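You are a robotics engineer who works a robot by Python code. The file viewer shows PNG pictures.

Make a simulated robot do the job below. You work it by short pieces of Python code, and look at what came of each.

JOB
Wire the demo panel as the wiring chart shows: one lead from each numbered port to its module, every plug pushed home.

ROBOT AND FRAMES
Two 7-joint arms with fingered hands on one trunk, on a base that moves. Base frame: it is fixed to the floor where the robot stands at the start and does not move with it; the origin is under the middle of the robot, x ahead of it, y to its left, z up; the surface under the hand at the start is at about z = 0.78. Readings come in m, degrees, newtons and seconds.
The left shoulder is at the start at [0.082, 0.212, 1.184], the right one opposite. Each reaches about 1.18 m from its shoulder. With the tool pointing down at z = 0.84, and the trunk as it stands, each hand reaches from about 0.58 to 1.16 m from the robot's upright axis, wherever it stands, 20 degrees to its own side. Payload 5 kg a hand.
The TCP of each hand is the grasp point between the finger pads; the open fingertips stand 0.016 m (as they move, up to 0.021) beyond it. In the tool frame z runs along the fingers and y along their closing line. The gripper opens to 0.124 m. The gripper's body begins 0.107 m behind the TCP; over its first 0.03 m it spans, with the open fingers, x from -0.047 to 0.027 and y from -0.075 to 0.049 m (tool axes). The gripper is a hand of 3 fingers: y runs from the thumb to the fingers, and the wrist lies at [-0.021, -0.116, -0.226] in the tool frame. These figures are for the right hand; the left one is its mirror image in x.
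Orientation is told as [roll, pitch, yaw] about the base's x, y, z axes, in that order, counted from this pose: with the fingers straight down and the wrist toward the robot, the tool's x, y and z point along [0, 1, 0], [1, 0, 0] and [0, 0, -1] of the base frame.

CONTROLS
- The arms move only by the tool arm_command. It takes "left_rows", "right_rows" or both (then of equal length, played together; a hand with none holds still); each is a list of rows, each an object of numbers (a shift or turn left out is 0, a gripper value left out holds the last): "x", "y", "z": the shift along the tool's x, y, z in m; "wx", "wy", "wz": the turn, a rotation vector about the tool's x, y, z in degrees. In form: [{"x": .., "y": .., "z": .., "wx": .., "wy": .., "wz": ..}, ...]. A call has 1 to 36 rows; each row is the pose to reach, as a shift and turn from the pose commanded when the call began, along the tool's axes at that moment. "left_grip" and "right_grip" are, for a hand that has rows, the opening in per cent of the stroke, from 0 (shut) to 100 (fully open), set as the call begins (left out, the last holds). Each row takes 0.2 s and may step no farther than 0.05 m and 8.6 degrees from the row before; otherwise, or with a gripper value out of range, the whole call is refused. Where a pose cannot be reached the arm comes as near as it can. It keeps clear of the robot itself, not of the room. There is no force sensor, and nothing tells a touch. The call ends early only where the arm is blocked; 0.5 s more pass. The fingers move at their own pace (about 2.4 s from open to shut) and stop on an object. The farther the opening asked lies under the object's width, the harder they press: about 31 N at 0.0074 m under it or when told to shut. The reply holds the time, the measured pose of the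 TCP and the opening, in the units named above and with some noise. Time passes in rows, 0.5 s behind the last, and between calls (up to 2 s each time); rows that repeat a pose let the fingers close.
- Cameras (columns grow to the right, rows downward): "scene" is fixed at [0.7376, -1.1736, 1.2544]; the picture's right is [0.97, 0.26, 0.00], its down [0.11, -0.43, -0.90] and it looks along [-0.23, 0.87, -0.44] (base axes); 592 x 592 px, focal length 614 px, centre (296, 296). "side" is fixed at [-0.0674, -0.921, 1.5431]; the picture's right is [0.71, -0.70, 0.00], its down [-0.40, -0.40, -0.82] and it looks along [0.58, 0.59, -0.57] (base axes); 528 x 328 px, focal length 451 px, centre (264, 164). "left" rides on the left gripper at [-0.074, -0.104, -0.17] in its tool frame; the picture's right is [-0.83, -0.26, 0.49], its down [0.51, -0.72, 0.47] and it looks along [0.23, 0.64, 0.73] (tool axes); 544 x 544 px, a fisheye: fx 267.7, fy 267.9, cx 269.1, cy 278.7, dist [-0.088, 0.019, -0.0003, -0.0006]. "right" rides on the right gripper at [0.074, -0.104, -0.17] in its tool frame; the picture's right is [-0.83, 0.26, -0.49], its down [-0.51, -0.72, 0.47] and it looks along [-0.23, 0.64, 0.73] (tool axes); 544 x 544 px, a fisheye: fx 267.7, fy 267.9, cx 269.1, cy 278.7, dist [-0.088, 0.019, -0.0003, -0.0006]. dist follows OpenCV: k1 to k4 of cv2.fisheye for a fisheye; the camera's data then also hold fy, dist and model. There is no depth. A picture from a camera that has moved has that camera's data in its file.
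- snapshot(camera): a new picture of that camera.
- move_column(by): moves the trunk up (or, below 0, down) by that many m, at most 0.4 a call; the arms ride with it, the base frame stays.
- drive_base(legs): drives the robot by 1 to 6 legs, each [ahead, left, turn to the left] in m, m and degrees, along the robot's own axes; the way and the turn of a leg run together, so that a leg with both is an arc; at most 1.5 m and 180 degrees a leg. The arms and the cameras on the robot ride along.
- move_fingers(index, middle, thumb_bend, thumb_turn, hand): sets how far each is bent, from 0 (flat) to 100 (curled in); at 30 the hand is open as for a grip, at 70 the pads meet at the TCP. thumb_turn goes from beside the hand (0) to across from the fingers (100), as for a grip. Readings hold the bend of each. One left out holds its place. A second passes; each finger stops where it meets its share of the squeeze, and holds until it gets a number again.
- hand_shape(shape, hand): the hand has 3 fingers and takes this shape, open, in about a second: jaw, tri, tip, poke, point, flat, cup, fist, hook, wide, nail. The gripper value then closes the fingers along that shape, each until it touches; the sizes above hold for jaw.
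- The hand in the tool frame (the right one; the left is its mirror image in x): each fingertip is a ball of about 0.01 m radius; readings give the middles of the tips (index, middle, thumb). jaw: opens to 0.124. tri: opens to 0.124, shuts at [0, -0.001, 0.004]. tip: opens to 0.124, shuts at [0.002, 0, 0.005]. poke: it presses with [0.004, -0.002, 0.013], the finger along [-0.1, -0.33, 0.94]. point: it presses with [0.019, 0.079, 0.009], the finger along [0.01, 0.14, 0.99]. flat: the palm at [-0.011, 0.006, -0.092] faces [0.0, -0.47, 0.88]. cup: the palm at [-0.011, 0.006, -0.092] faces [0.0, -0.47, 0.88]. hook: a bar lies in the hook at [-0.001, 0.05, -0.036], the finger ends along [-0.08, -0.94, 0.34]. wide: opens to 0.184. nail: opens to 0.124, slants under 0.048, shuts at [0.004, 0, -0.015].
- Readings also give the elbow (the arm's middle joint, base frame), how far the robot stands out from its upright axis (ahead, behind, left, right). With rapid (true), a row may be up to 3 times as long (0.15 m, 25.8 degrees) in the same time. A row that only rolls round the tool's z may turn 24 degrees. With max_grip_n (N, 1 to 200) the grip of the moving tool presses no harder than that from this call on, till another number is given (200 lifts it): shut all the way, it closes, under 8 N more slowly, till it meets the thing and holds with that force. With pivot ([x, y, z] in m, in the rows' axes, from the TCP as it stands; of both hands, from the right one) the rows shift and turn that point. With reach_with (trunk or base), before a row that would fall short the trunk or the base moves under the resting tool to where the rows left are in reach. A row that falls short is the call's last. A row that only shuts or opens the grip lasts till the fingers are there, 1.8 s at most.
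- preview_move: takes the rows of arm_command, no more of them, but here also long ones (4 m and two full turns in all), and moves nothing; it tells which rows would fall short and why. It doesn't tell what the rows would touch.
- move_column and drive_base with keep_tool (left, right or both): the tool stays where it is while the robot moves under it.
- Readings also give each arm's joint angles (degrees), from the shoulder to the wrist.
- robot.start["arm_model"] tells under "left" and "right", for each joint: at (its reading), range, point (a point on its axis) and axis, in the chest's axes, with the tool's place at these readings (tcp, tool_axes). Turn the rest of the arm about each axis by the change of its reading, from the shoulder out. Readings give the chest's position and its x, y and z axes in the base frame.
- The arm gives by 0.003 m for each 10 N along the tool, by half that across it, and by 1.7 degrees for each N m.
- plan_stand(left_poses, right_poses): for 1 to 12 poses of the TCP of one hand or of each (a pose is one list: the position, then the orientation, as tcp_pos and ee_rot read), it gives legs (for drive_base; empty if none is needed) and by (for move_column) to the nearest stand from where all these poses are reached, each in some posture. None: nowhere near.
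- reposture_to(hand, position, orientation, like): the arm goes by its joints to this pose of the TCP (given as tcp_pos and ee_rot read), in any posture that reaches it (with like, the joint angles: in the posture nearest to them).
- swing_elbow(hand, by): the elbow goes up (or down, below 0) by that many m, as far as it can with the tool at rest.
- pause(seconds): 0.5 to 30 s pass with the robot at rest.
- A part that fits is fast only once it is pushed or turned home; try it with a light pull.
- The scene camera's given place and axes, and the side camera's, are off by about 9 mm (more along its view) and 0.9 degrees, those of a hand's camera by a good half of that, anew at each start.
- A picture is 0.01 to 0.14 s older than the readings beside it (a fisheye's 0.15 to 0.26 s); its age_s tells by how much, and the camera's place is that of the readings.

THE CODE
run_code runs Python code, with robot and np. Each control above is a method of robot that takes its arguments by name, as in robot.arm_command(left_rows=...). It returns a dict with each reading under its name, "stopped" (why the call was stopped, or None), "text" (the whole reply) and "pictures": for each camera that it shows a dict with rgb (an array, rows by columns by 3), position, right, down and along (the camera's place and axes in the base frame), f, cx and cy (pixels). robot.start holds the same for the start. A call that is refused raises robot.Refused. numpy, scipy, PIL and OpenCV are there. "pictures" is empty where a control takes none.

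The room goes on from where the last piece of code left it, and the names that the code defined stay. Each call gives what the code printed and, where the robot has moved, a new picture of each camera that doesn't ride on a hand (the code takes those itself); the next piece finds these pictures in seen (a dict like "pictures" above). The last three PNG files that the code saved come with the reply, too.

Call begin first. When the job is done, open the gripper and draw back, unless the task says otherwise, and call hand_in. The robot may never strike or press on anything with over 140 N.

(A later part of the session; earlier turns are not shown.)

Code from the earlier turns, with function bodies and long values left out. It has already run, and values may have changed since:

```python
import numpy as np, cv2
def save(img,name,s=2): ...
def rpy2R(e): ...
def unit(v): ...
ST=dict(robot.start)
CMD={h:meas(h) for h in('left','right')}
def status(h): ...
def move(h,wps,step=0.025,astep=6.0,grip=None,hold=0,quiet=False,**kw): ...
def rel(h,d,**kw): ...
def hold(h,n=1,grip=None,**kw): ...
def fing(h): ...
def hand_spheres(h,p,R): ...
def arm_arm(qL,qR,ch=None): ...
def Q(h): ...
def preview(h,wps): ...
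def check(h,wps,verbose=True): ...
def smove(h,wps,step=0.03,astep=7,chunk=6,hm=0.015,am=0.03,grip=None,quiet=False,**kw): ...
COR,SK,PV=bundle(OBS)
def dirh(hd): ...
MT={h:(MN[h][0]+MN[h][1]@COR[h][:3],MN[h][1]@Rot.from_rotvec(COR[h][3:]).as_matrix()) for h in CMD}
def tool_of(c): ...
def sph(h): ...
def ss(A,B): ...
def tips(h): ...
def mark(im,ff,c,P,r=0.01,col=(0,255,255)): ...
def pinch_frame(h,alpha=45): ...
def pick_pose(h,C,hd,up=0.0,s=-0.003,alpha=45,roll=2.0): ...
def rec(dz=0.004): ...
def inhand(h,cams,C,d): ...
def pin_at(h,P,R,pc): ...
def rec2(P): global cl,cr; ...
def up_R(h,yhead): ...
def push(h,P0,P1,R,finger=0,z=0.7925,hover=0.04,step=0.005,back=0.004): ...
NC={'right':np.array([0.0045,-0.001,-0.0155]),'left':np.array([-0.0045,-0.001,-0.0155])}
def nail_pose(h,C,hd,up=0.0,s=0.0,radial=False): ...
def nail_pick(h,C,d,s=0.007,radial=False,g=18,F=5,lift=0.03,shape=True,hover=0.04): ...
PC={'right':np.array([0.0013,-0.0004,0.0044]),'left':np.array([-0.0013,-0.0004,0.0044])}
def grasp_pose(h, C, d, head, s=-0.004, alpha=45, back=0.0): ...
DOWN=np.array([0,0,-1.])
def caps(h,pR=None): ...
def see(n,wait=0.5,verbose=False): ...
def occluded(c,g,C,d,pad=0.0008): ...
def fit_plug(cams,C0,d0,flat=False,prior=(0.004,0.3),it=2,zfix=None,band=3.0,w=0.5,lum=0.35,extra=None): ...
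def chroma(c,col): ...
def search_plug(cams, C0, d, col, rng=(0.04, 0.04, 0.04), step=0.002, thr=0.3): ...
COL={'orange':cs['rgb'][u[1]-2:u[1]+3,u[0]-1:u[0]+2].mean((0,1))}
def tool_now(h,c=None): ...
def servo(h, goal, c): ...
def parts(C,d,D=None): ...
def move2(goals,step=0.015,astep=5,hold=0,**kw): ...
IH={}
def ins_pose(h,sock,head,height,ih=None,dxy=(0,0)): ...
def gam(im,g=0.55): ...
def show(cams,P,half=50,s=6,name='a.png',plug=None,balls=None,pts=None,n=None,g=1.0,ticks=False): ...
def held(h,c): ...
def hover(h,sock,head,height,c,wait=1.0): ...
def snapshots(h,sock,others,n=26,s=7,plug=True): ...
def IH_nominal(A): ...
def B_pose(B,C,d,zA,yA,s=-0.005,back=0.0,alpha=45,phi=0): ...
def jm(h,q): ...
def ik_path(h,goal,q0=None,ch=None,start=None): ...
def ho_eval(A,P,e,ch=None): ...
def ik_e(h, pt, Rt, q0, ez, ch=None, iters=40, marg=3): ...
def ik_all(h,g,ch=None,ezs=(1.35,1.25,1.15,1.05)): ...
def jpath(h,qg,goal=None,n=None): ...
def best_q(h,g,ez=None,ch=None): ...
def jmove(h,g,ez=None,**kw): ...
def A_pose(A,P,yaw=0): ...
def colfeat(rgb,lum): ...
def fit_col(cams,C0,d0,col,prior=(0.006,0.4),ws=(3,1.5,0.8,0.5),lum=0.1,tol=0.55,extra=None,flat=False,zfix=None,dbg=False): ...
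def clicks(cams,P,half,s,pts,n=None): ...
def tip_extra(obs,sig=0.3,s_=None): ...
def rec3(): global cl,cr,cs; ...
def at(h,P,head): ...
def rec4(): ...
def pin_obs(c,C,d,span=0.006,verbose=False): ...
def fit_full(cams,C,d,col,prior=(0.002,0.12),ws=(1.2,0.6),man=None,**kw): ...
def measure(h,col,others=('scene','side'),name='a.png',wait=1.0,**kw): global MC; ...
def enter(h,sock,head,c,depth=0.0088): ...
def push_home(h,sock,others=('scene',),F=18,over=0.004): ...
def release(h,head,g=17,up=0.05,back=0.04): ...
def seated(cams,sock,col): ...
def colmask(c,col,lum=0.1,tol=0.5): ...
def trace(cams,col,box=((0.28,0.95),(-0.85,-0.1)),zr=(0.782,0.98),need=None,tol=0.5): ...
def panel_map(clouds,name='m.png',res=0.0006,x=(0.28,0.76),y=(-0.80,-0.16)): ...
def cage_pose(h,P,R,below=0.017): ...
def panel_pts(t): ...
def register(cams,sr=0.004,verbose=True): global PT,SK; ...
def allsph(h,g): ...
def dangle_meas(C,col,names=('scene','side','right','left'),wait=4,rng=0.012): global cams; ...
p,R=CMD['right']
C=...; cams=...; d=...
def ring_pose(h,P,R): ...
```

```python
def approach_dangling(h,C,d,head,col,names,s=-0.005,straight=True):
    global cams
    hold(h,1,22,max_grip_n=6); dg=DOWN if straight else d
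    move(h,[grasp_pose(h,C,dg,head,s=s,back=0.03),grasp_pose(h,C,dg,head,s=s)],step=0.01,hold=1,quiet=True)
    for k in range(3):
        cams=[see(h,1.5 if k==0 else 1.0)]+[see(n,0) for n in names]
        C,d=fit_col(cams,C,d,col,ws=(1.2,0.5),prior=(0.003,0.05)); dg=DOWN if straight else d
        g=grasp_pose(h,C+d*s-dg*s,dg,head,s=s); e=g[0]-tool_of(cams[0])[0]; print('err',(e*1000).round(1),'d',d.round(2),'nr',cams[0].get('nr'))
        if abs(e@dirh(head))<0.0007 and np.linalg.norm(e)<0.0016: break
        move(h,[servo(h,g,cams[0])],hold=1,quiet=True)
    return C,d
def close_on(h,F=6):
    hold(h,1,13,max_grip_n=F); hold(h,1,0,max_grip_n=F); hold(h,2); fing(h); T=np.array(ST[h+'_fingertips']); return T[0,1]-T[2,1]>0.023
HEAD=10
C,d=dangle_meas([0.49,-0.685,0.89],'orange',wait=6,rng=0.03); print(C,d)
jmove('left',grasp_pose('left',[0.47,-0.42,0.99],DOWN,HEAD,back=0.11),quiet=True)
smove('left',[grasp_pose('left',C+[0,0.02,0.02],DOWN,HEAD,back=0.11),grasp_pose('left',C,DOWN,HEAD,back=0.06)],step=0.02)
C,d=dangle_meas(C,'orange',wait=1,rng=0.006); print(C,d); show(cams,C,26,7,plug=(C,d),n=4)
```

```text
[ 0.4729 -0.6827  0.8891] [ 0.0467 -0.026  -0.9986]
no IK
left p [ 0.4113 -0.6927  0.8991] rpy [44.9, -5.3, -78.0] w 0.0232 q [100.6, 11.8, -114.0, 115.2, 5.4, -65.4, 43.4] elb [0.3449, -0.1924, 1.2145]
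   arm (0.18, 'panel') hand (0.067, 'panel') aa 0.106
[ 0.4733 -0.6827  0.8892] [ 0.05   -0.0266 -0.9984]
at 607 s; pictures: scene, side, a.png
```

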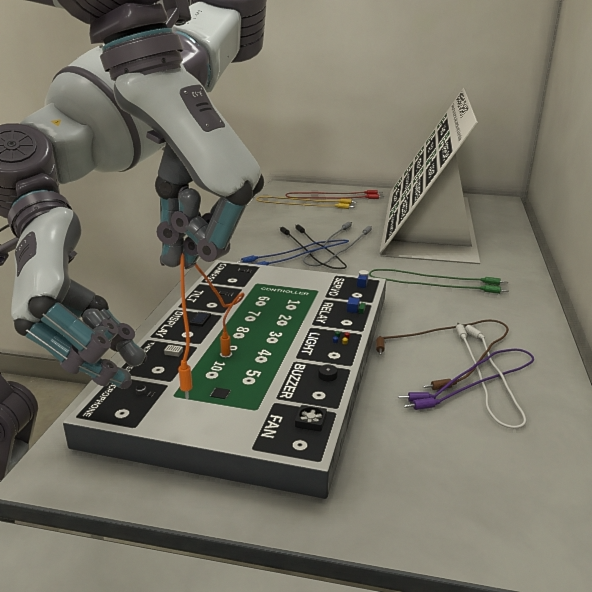

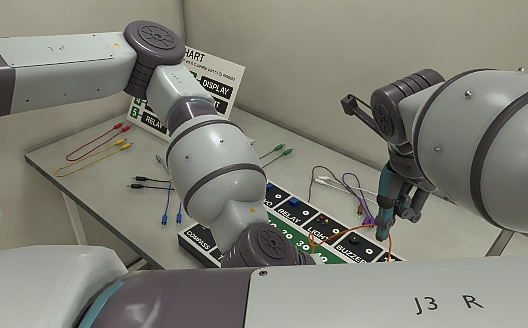

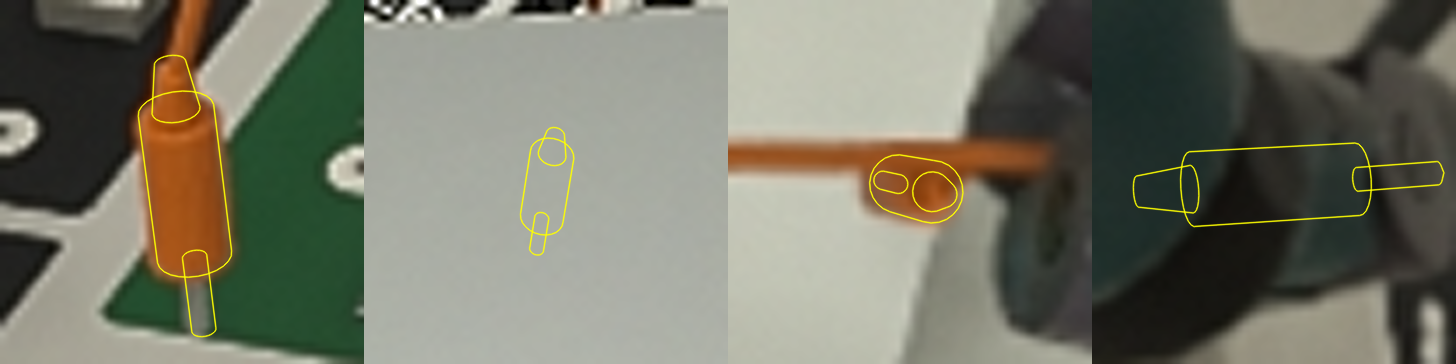

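```python
import inspect
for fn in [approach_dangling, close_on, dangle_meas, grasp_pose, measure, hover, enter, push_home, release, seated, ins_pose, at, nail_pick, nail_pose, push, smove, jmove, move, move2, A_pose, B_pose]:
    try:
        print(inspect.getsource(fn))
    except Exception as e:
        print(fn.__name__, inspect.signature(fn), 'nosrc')
print(C,d,HEAD)
status()
```

```text
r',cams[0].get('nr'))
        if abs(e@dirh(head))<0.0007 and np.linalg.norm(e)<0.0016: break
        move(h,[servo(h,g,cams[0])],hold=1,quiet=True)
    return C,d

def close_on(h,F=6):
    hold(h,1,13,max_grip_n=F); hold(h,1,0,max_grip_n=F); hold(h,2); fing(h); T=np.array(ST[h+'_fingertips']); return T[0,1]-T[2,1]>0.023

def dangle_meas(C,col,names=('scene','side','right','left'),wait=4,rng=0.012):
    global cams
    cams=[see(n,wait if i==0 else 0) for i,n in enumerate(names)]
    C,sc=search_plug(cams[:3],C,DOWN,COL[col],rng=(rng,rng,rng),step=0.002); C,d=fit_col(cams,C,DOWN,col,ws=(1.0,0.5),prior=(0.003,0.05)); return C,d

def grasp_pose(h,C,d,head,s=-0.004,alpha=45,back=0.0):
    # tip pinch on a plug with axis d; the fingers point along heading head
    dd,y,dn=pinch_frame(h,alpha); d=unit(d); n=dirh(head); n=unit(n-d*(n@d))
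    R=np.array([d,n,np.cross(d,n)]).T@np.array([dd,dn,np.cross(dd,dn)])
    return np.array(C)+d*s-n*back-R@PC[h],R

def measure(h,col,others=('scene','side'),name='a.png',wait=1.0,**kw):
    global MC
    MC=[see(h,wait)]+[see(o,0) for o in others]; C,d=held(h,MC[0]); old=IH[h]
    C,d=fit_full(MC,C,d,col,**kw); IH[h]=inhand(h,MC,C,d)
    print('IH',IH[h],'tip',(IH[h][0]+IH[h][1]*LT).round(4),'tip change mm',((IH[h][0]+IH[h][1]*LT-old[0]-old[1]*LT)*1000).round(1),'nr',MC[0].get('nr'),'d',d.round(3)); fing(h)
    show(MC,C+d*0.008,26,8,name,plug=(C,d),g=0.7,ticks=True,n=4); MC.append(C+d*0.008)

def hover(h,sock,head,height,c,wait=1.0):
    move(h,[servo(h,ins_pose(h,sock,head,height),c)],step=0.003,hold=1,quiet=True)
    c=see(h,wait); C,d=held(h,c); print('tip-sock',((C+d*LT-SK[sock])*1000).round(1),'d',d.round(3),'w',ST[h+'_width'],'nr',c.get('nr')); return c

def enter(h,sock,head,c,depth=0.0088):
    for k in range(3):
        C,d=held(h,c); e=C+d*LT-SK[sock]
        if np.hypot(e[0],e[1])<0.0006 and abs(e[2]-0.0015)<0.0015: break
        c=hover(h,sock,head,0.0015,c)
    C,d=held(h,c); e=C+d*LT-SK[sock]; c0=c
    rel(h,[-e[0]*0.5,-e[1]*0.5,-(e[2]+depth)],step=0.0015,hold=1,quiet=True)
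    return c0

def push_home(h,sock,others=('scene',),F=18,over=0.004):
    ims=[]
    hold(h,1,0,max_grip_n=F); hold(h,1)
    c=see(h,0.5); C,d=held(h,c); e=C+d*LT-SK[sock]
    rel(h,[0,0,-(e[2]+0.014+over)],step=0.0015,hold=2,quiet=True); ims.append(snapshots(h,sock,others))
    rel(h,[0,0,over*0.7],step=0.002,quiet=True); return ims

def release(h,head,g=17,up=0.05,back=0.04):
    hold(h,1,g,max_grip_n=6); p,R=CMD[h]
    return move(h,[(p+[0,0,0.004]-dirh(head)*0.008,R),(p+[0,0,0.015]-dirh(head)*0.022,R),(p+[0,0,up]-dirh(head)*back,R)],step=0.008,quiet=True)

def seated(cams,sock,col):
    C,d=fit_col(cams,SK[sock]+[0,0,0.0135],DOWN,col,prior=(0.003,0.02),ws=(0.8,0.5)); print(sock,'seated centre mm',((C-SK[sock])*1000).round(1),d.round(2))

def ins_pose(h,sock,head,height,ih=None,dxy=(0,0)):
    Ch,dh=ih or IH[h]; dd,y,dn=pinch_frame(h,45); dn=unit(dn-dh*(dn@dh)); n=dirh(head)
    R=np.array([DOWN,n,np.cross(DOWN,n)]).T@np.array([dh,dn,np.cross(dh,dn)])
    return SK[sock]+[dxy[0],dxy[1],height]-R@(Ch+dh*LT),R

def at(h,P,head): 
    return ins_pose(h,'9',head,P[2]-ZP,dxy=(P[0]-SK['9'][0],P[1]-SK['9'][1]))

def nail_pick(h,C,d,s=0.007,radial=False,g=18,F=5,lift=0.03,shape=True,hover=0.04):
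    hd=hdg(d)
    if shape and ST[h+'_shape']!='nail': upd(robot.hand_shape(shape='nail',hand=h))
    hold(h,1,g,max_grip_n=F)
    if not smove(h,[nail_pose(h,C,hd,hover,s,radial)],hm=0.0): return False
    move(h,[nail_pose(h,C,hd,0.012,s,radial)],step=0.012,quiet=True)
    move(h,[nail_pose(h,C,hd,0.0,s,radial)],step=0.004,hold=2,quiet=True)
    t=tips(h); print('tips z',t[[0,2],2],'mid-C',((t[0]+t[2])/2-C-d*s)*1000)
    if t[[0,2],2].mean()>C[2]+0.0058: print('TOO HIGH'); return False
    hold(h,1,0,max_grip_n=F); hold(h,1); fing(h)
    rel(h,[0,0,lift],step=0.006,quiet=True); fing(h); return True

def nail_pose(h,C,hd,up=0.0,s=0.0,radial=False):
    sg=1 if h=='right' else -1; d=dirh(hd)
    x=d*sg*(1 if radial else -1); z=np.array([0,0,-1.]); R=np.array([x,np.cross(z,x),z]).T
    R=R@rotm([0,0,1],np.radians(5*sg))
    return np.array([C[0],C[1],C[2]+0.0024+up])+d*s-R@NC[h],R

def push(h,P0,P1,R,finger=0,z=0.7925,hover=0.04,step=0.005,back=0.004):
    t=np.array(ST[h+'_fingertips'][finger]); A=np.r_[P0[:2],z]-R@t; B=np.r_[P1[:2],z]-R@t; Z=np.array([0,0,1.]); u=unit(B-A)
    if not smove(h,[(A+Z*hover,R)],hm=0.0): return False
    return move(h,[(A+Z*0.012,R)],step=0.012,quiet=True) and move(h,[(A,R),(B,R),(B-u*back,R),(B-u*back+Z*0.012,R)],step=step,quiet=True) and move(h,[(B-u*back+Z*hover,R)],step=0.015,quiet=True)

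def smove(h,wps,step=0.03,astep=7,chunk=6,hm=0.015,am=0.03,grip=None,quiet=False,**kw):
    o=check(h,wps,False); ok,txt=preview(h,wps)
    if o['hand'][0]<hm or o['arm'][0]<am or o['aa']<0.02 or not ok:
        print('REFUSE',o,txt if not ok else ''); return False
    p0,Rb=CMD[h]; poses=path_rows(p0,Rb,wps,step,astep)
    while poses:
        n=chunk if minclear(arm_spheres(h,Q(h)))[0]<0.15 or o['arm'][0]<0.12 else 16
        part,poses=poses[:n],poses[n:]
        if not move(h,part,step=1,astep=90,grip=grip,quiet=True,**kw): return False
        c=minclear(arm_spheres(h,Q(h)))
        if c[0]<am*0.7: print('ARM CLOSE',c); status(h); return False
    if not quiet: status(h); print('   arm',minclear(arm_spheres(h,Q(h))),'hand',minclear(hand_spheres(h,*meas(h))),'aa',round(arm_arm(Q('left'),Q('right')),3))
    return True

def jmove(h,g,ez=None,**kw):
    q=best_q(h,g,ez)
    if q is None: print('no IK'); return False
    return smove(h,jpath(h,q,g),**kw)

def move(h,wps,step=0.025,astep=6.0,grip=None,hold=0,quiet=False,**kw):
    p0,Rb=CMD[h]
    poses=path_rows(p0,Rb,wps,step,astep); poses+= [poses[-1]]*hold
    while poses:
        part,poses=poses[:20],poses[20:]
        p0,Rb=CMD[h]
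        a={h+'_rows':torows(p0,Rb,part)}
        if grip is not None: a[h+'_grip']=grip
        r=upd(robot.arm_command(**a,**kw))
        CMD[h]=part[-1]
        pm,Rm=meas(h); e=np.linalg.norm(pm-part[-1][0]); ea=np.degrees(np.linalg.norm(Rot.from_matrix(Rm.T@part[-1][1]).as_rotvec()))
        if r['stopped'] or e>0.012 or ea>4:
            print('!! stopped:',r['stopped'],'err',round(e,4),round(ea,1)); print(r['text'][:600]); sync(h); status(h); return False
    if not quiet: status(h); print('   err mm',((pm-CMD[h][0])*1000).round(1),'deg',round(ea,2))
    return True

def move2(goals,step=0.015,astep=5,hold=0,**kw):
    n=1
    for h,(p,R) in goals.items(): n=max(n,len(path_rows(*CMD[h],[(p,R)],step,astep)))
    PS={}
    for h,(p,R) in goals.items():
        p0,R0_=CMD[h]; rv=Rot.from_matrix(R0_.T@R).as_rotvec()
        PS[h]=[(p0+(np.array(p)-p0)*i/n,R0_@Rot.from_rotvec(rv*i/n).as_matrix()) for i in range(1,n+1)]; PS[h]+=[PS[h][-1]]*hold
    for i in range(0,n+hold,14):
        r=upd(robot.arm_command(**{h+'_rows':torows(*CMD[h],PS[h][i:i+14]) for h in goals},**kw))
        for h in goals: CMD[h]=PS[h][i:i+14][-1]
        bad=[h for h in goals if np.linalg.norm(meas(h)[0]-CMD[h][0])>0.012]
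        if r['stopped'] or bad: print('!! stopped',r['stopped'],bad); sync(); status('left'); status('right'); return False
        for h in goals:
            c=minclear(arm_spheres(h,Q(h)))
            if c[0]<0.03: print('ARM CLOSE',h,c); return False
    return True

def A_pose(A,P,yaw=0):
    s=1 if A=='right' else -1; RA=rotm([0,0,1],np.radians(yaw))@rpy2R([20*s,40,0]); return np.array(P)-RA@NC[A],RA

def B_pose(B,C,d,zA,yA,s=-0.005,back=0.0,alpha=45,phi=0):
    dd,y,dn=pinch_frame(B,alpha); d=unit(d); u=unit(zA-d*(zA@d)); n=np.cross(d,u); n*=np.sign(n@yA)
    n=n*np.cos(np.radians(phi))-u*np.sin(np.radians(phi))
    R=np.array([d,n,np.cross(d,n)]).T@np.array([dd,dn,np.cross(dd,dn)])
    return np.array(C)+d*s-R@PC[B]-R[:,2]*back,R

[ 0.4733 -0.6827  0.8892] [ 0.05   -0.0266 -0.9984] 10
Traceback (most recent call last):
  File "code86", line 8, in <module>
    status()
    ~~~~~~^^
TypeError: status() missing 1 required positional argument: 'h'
at 607 s; pictures: none, as the robot has not moved
```

```python
print({k:v.round(4).tolist() for k,v in SK.items()})
print(COL, IH, PC, NC)
status('left'); status('right')
```

```text
{'SERVO': [0.5888, -0.3131, 0.8231], 'RELAY': [0.5904, -0.4039, 0.8231], 'LIGHT': [0.5921, -0.4946, 0.8231], 'BUZZER': [0.5938, -0.5855, 0.8231], 'FAN': [0.5954, -0.6765, 0.8231], '1': [0.5011, -0.3805, 0.8231], '2': [0.502, -0.4305, 0.8231], '3': [0.5029, -0.4804, 0.8231], '4': [0.5038, -0.5302, 0.8231], '5': [0.5047, -0.5802, 0.8231], '6': [0.4532, -0.3814, 0.8231], '7': [0.4541, -0.4313, 0.8231], '8': [0.455, -0.4813, 0.8231], '9': [0.4559, -0.5312, 0.8231], '10': [0.4568, -0.5811, 0.8231], 'COMPASS': [0.3831, -0.3168, 0.8231], 'TILT': [0.3847, -0.4077, 0.8231], 'DISPLAY': [0.3863, -0.4985, 0.8231], 'THERMOMETER': [0.388, -0.5894, 0.8231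], 'MICROPHONE': [0.3896, -0.6804, 0.8231]}
{'orange': array([174.,  88.,  26.]), 'purple': array([73., 46., 94.]), 'brown': array([92., 65., 43.]), 'white': array([183., 178., 163.]), 'green': array([40., 75., 38.]), 'blue': array([35., 56., 97.]), 'black': array([30., 28., 24.]), 'grey': array([71., 73., 68.]), 'red': array([79., 16., 11.]), 'yellow': array([106.,  84.,  20.])} {'left': (array([-0.006 , -0.0015,  0.0079]), array([-0.7269, -0.1202,  0.6761]))} {'right': array([ 0.0013, -0.0004,  0.0044]), 'left': array([-0.0013, -0.0004,  0.0044])} {'right': array([ 0.0045, -0.001 , -0.0155]), 'left': array([-0.0045, -0.001 , -0.0155])}
left p [ 0.4111 -0.6924  0.8992] rpy [44.9, -5.4, -78.1] w 0.0232 q [100.6, 11.9, -114.0, 115.3, 5.2, -65.4, 43.5] elb [0.3449, -0.1924, 1.2145]
right p [ 0.4759 -0.6653  1.0179] rpy [0.0, 19.9, -9.8] w 0.0 q [123.3, 51.5, -111.7, 113.5, 76.3, -71.2, 74.5] elb [0.1949, -1.0343, 1.3693]
at 607 s; pictures: none, as the robot has not moved
```

```python
C,d=approach_dangling('left',C,d,HEAD,'orange',('scene','right'))
show(cams,C,40,5,'a.png',plug=(C,d),g=0.8,ticks=True)
fing('left')
```

```text
err [-0.2 -1.9 -2.3] d [ 0.02 -0.03 -1.  ] nr 7
err [-0.7  0.9  0.1] d [ 0.05 -0.05 -1.  ] nr 6
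tip 0.0275 [60.0, 93.0, 61.0, 100.0] [[-0.0019, 0.0233, 0.0048], [0.0132, -0.0036, -0.0569], [-0.0002, -0.024, 0.0034]]
at 612 s; pictures: scene, side, a.png
```

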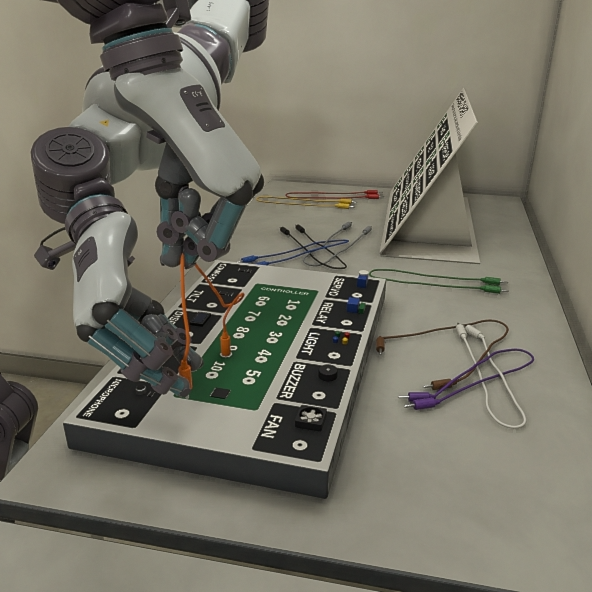

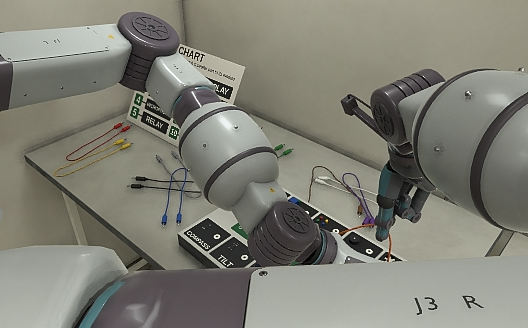

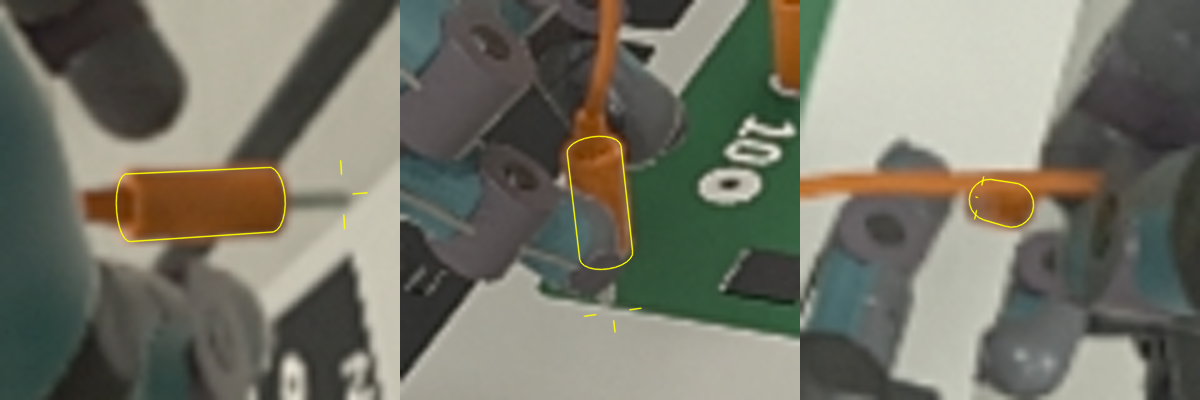

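```python
ok=close_on('left'); print(ok)
IH['left']=(np.array([-0.004,-0.001,0.007]),unit([-0.69,-0.09,0.717]))
measure('left','orange',others=('scene','right'))
c=see('right',0); save(c['rgb'],'b.png',2)
```

```text
tip 0.0079 [66.0, 100.0, 67.0, 100.0] [[-0.0024, 0.0125, 0.0059], [0.0127, -0.0047, -0.0705], [-0.0005, -0.0152, 0.003]]
True
pin obs [('le', np.float64(-0.0)), ('le', np.float64(-0.0)), ('le', np.float64(0.0)), ('sc', np.float64(-0.1)), ('sc', np.float64(0.0))]
IH (array([-0.0052, -0.0009,  0.0062]), array([-0.7914, -0.1919,  0.5804])) tip [-0.0264 -0.0061  0.0217] tip change mm [-3.9 -2.7 -4.4] nr 6 d [-0.168  0.071 -0.983]
tip 0.0079 [66.0, 100.0, 67.0, 100.0] [[-0.0024, 0.0125, 0.0059], [0.013, -0.004, -0.0703], [-0.0005, -0.0152, 0.003]]
at 616 s; pictures: scene, side, a.png, b.png
```

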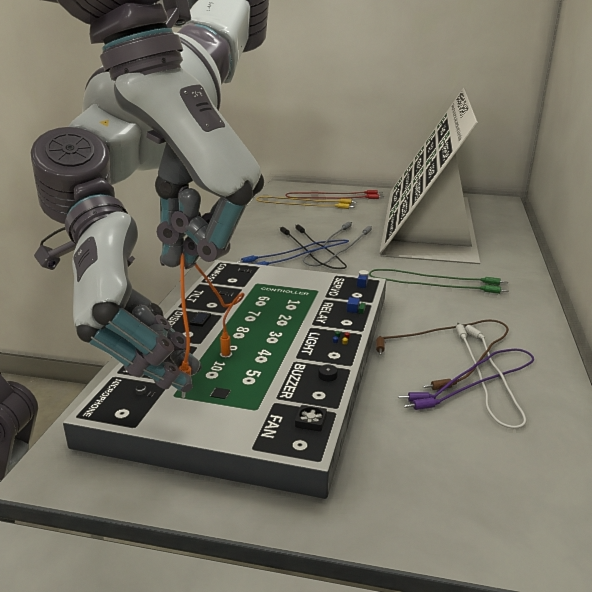

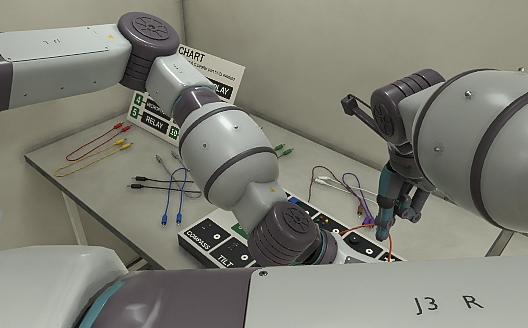

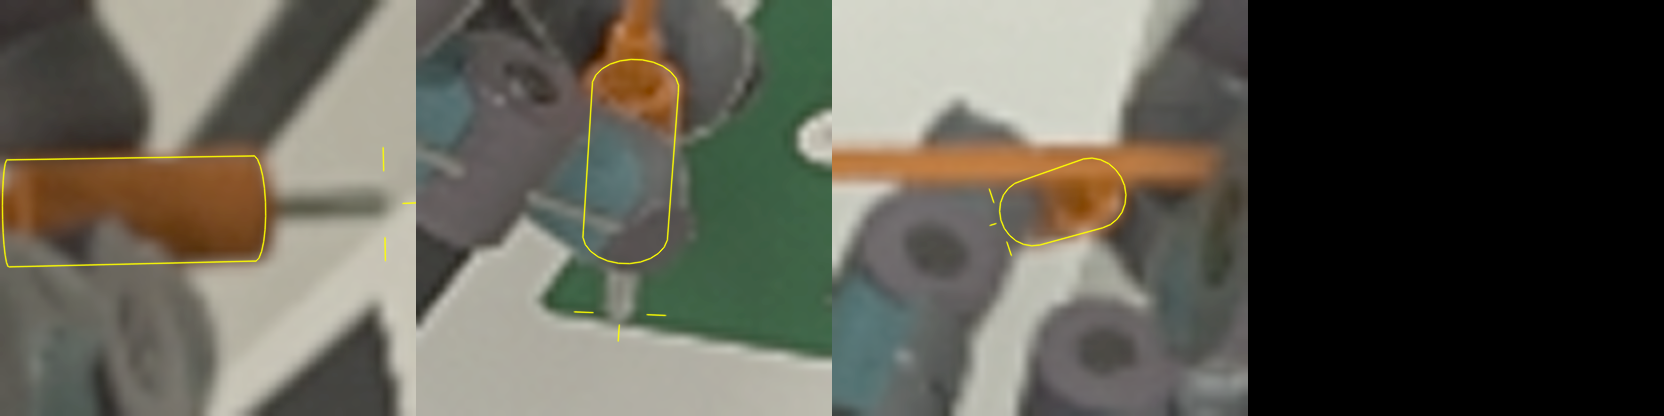

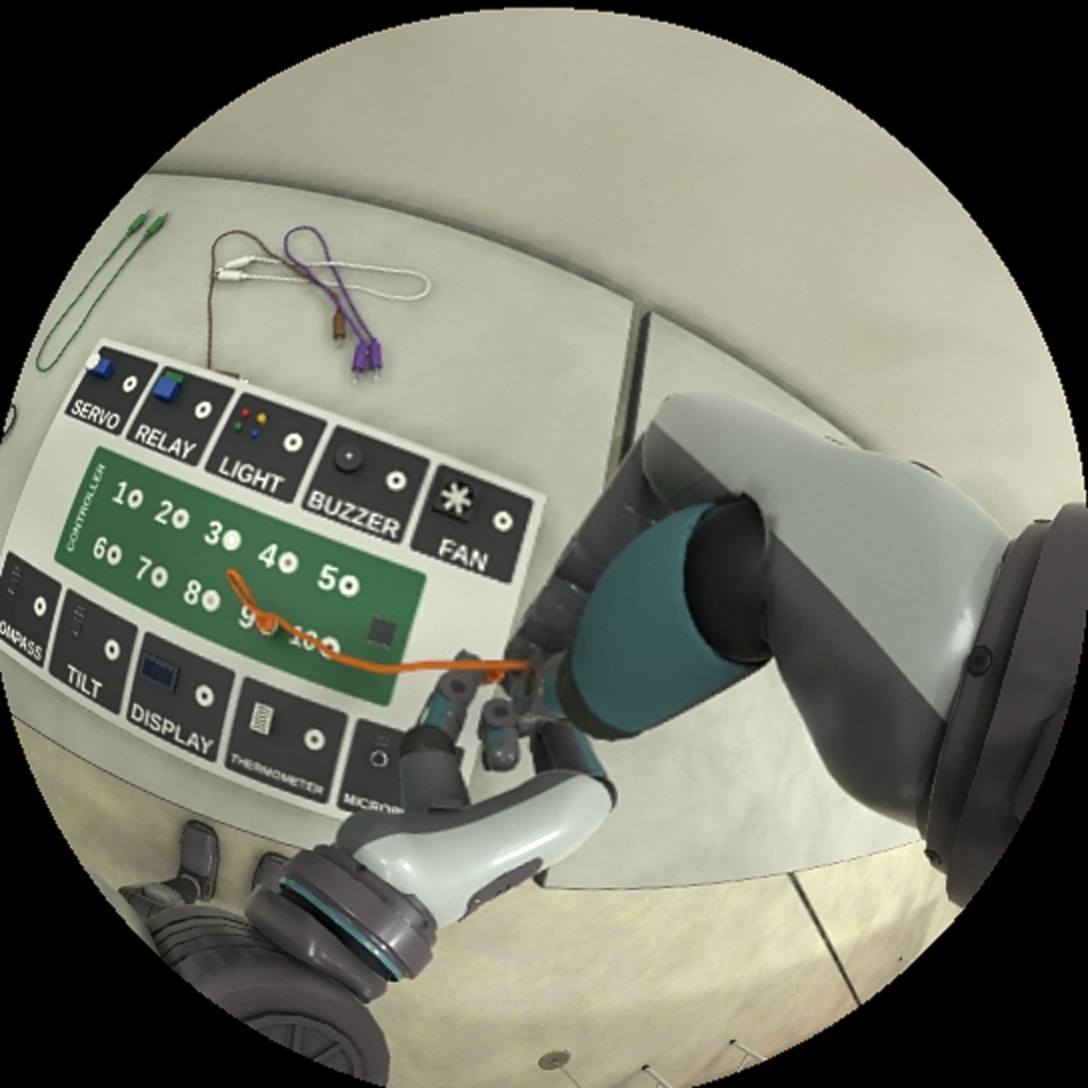

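```python
def hh(gl,gr): return ss(hand_spheres('left',*gl),hand_spheres('right',*gr))
RR=CMD['right'][1]
gl=at('left',[0.56,-0.62,0.90],10); gr=(np.array([0.63,-0.575,0.985]),RR)
print(hh(CMD['left'],CMD['right']),hh(gl,gr)); check('left',[gl]); check('right',[gr])
gl2=at('left',[0.594,-0.5855,0.853],10); gr2=(np.array([0.685,-0.545,0.905]),RR)
print(hh(gl2,gr2)); check('left',[gl,gl2]); check('right',[gr,gr2])
print(preview('left',[gl,gl2]),preview('right',[gr,gr2]))
```

```text
0.059886245772702254 0.09890567153987198
{'hand': (0.071, 'panel'), 'arm': (0.16, 'panel'), 'aa': 0.014, 'ok': True, 'q': array([ 102.,   23., -113.,  108.,   -7.,  -49.,   44.])}
{'hand': (0.142, 'panel'), 'arm': (0.224, 'mini'), 'aa': 0.073, 'ok': True, 'q': array([ 117.,   32., -109.,   85.,   81.,  -67.,   67.])}
0.0972690371936295
{'hand': (0.035, 'panel'), 'arm': (0.113, 'panel'), 'aa': 0.014, 'ok': True, 'q': array([  99.,   25., -113.,  102.,  -13.,  -43.,   47.])}
{'hand': (0.097, 'panel'), 'arm': (0.224, 'mini'), 'aa': 0.073, 'ok': True, 'q': array([ 110.,   23., -110.,   70.,   81.,  -63.,   62.])}
(True, 'every row is in reach\nleft fingertips at the last pose, as now bent (base frame): [[0.598, -0.597, 0.885], [0.541, -0.579, 0.939], [0.593, -0.569, 0.884]]') (True, 'every row is in reach\nright fingertips at the last pose, as now bent (base frame): [[0.684, -0.54, 0.902], [0.701, -0.56, 0.969], [0.672, -0.548, 0.905]]')
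at 616 s; pictures: scene, side
```

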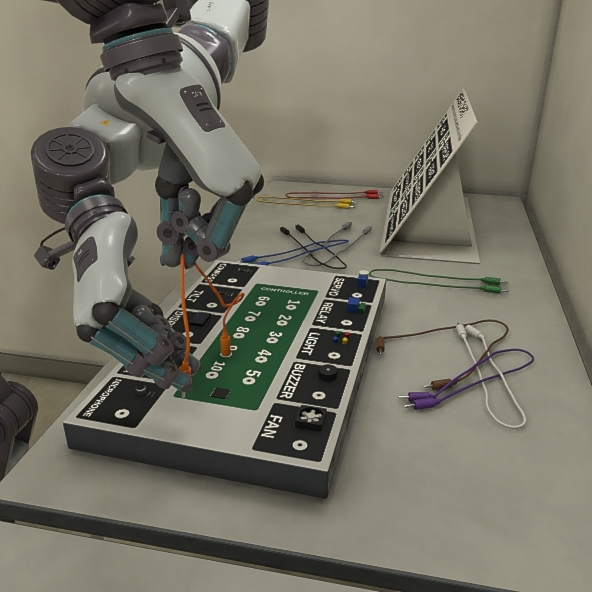

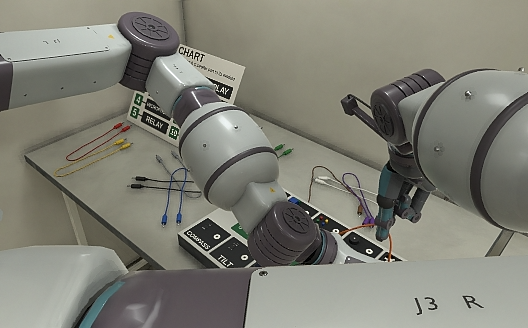

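```python
ok=move2({'left':gl,'right':gr},step=0.015)
print(ok, arm_arm(Q('left'),Q('right')))
if ok: ok=move2({'left':gl2,'right':gr2},step=0.012)
print(ok, arm_arm(Q('left'),Q('right')))
measure('left','orange',others=('scene','right'))
save(np.hstack([MC[0]['rgb'],MC[2]['rgb']]),'b.png',1.6)
```

```text
True 0.09809584290664541
True 0.09292594870459019
pin obs [('le', np.float64(-0.1)), ('le', np.float64(0.0)), ('le', np.float64(0.1)), ('sc', np.float64(-0.0)), ('sc', np.float64(0.0)), ('sc', np.float64(0.0))]
IH (array([-0.0059, -0.0008,  0.0062]), array([-0.809 , -0.1286,  0.5736])) tip [-0.0275 -0.0043  0.0215] tip change mm [-1.1  1.8 -0.2] nr 8 d [-0.001 -0.066 -0.998]
tip 0.0063 [66.0, 100.0, 67.0, 100.0] [[-0.0024, 0.0125, 0.0059], [0.0124, -0.0028, -0.0714], [-0.0012, -0.0156, 0.0042]]
at 623 s; pictures: scene, side, a.png, b.png
```

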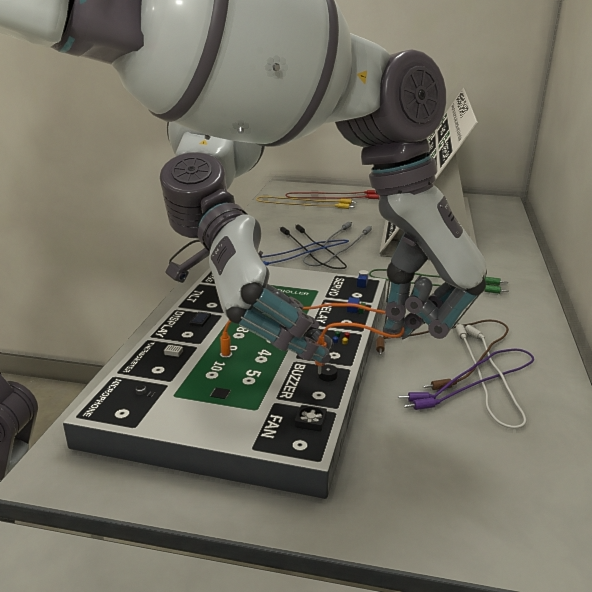

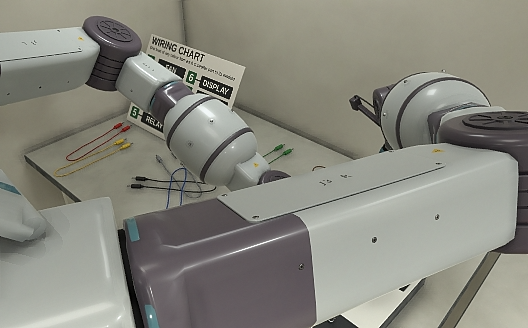

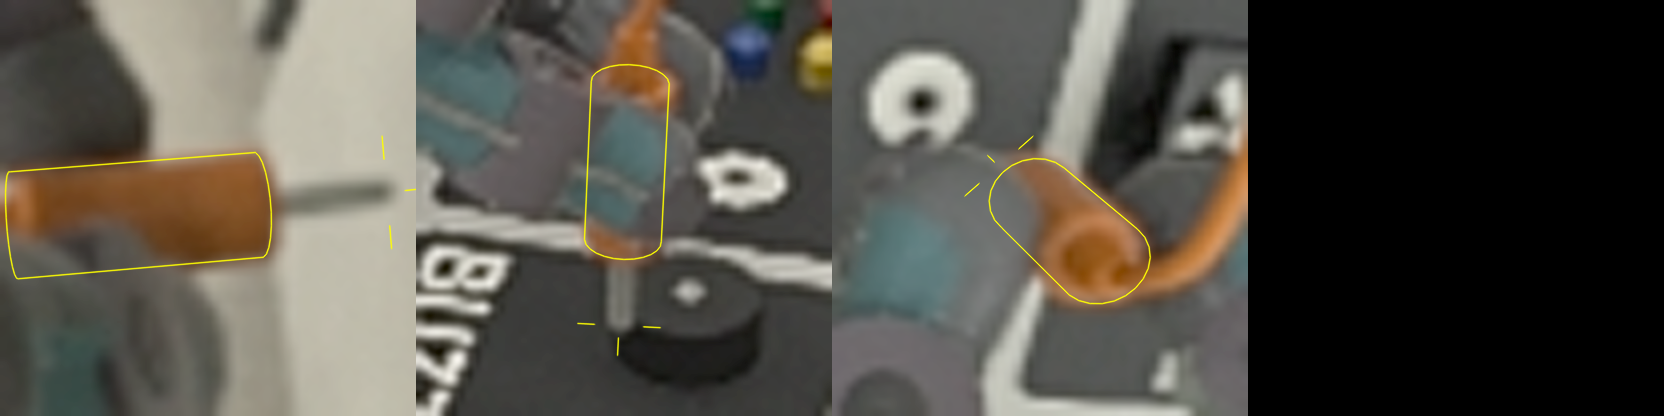

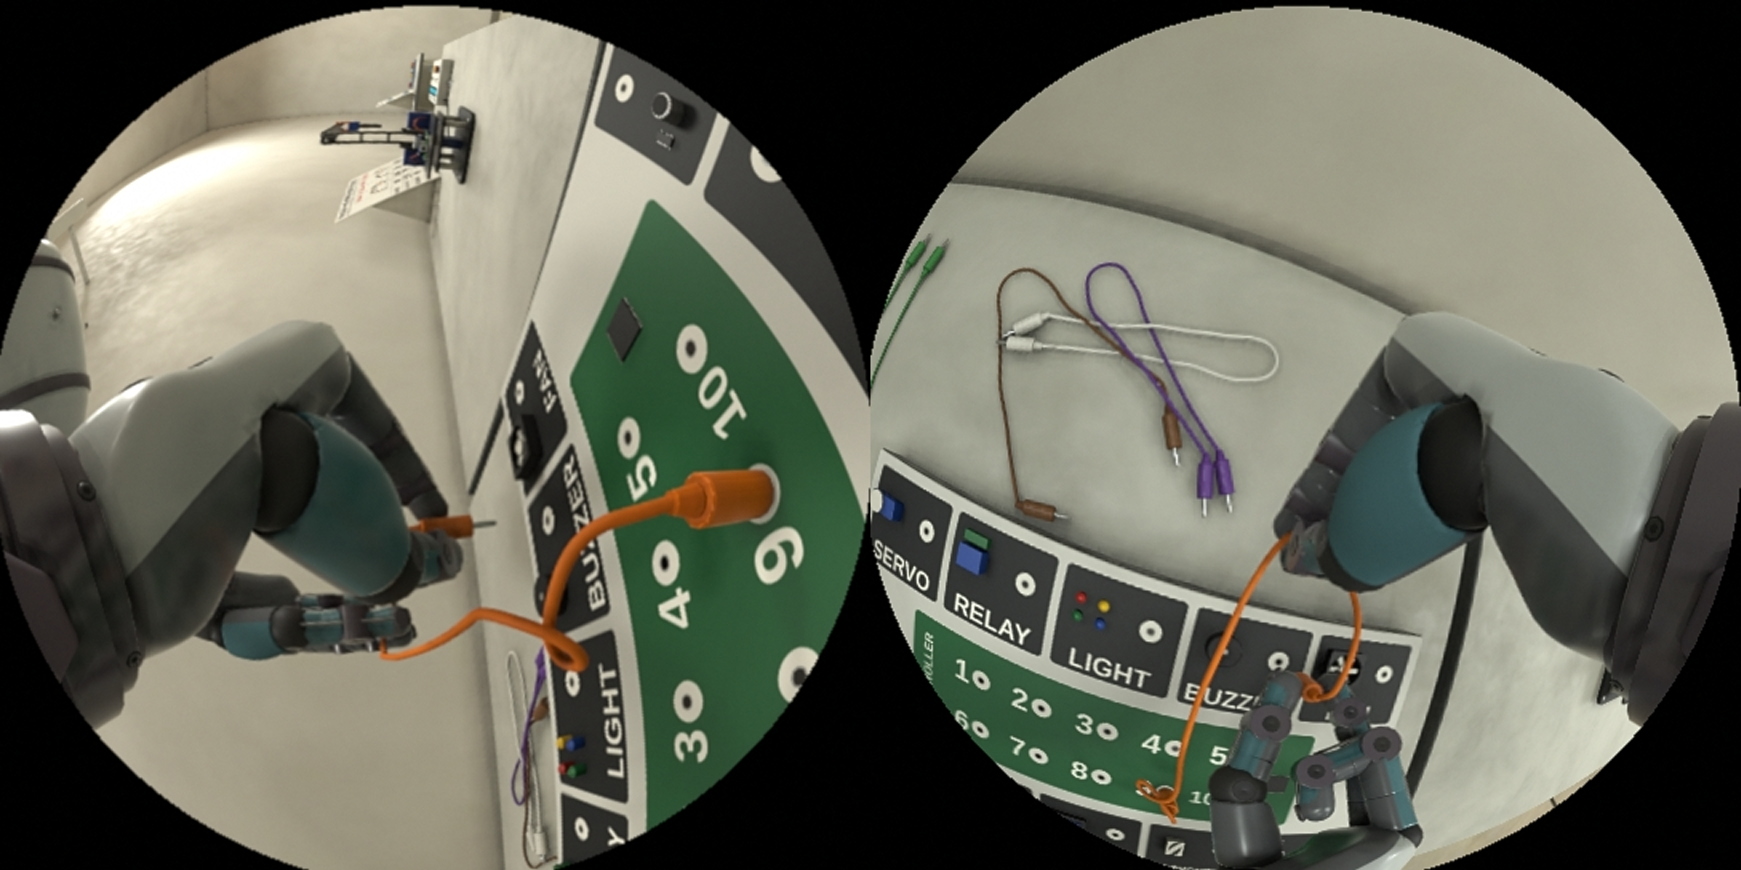

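```python
print('cam now',MC[0]['position'], 'cam seated',(lambda g:g[0]+g[1]@MT['left'][0])(ins_pose('left','BUZZER',10,-0.014)))
register([MC[1],MC[2]],0.004)
rel('right',[-0.008,-0.01,-0.03],step=0.01,quiet=True)
h='left'; sock='BUZZER'; HEAD=10
cl=see(h,0.5)
cl=hover(h,sock,HEAD,0.008,cl); cl=hover(h,sock,HEAD,0.002,cl)
save(np.hstack([snapshots(h,sock,('scene','right'))]),'a.png',1)
```

```text
cam now [ 0.3933 -0.5041  0.9149] cam seated [ 0.3924 -0.5109  0.8755]
panel shift mm [-7.69 -5.18] turn deg -1.954 n 21 rms 0.03
tip-sock [ 0.3 -0.4  7.8] d [-0.003  0.001 -1.   ] w 0.0063 nr 7
tip-sock [ 0.3 -0.3  2.7] d [-0.002  0.001 -1.   ] w 0.0063 nr 7
model tip-sock [ 0.3 -0.3  2.7] w 0.0063 nr 7 [-0.0024  0.0125  0.0059 -0.0005 -0.015   0.0035]
at 630 s; pictures: scene, side, a.png
```

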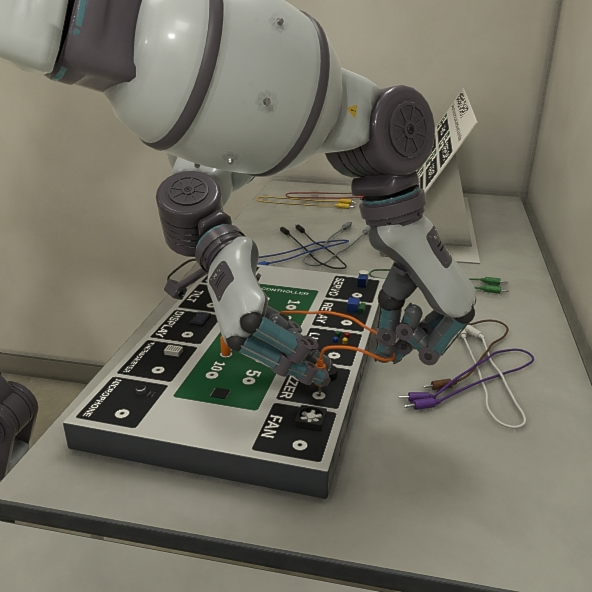

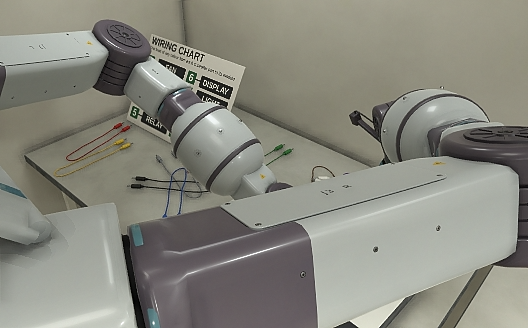

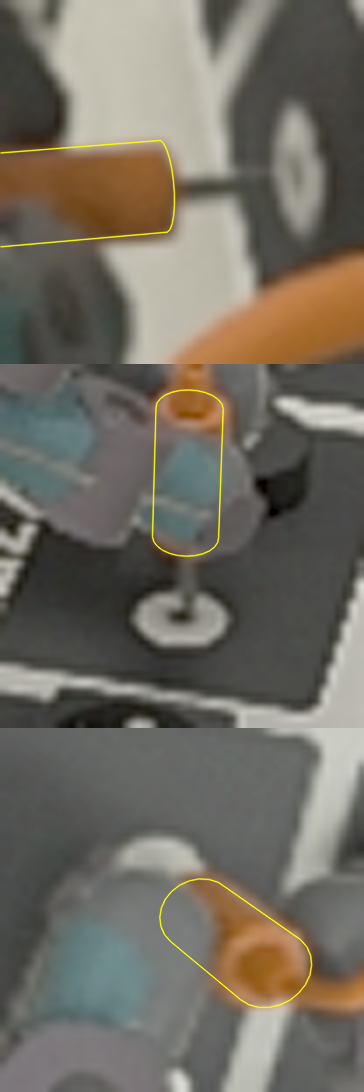

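```python
cl=enter(h,sock,HEAD,cl)
save(snapshots(h,sock,('scene','right')),'a.png',1)
```

```text
model tip-sock [-0.5  0.3 -8.2] w 0.0063 nr 6 [-0.0024  0.0125  0.0059 -0.0005 -0.015   0.0035]
at 633 s; pictures: scene, side, a.png
```

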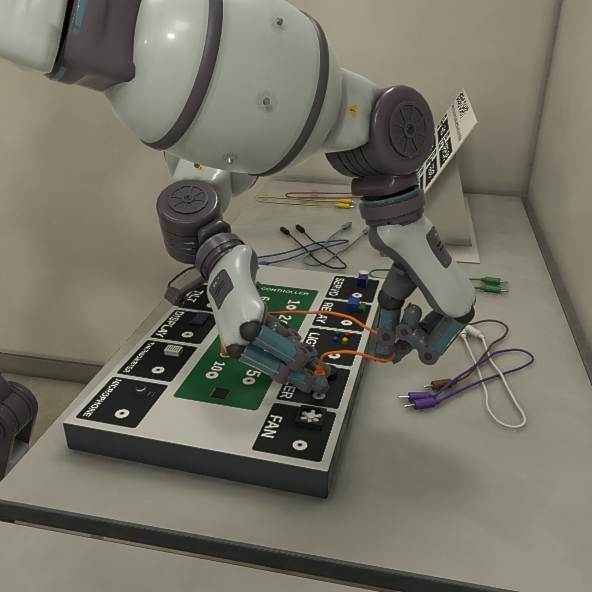

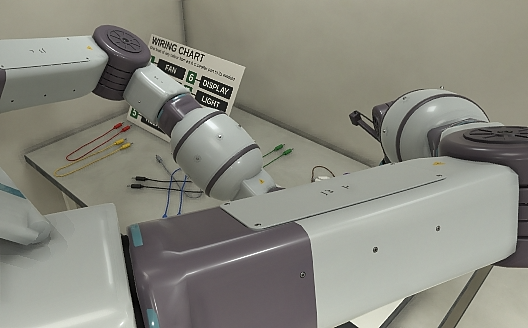

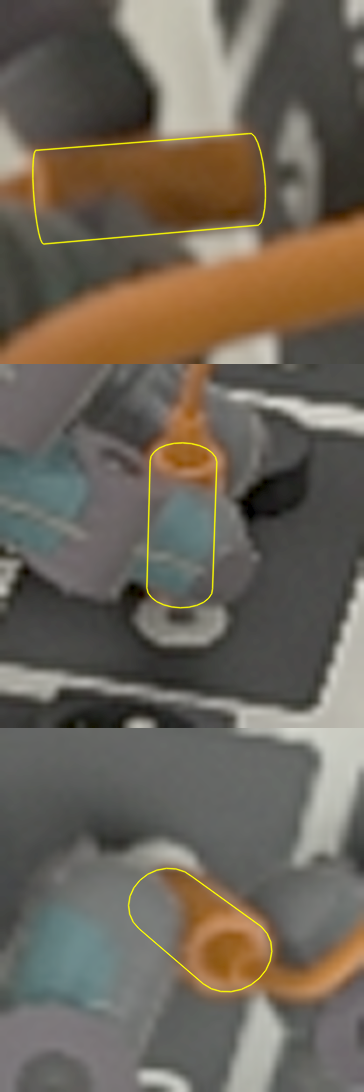

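```python
ims=push_home(h,sock,('scene','right'))
ims.append(snapshots(h,sock,('scene','right')))
hold(h,1,17,max_grip_n=6)
ims.append(snapshots(h,sock,('scene','right'),plug=False))
save(np.hstack(ims),'a.png',1)
cams=[see('left',0),see('scene',0),see('right',0)]; seated(cams,sock,'orange')
```

```text
model tip-sock [  0.1  -0.4 -14.8] w 0.0062 nr 5 [-0.005   0.0131  0.0045 -0.0001 -0.0125  0.0039]
model tip-sock [  0.3  -0.2 -14.4] w 0.0062 nr 4 [-0.0039  0.0136  0.0045 -0.0008 -0.0136  0.002 ]
model tip-sock [ -0.1  -0.6 -16.2] w 0.0203 nr 4 [-0.0023  0.0204  0.0051  0.0002 -0.0211  0.0038]
BUZZER seated centre mm [-0.2 -0.1 13.5] [ 0.   -0.01 -1.  ]
at 640 s; pictures: scene, side, a.png
```

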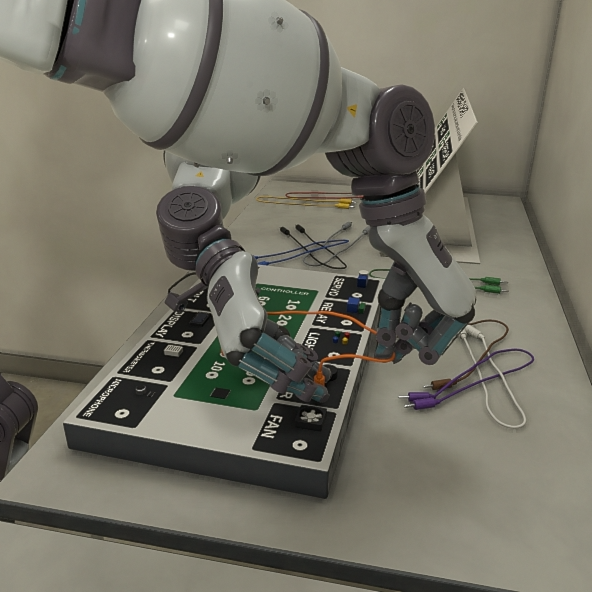

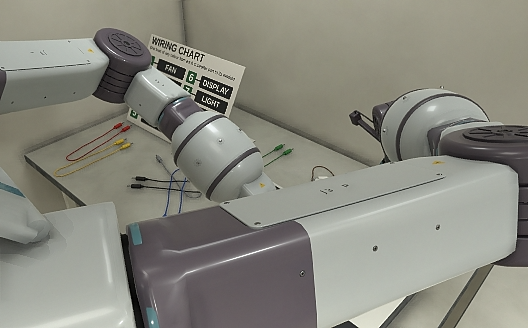

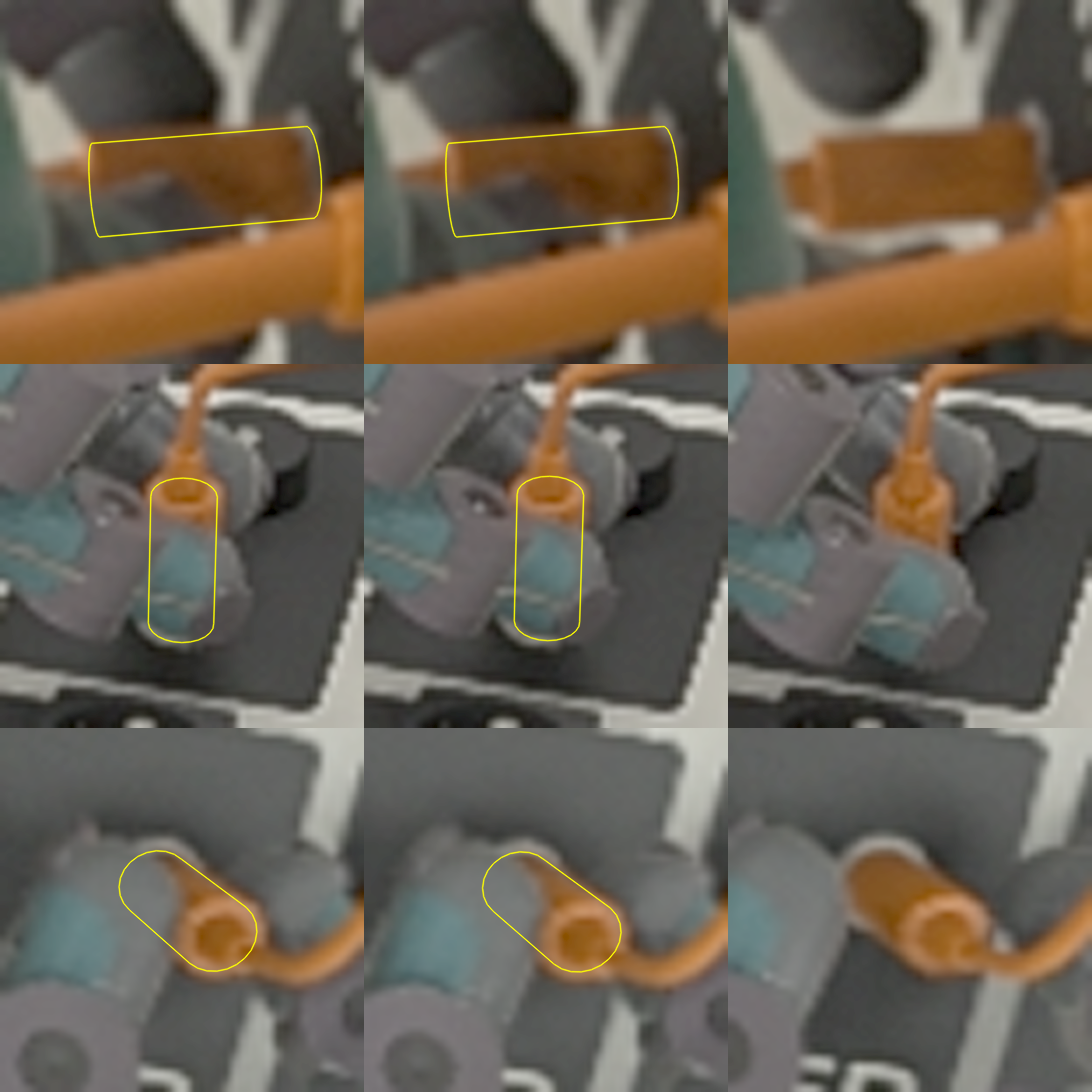

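```python
release('left',HEAD)
smove('left',[(CMD['left'][0]+[-0.03,0.0,0.10],CMD['left'][1])],quiet=True)
rel('right',[-0.004,-0.005,-0.035],step=0.008,quiet=True)
hold('right',1,30,max_grip_n=6); hold('right',2)
cams=[see('left',0.5),see('scene',0),see('right',0)]
show(cams,np.array([0.62,-0.56,0.84]),110,3,'a.png'); fing('right'); print(tips('right'))
```

```text
tip 0.0359 [57.0, 93.0, 59.0, 100.0] [[0.0014, 0.0282, 0.0053], [-0.012, -0.0041, -0.0569], [0.0003, -0.0301, 0.0037]]
[[ 0.696  -0.5617  0.8252]
 [ 0.6845 -0.5733  0.8946]
 [ 0.6423 -0.5534  0.8464]]
at 648 s; pictures: scene, side, a.png
```

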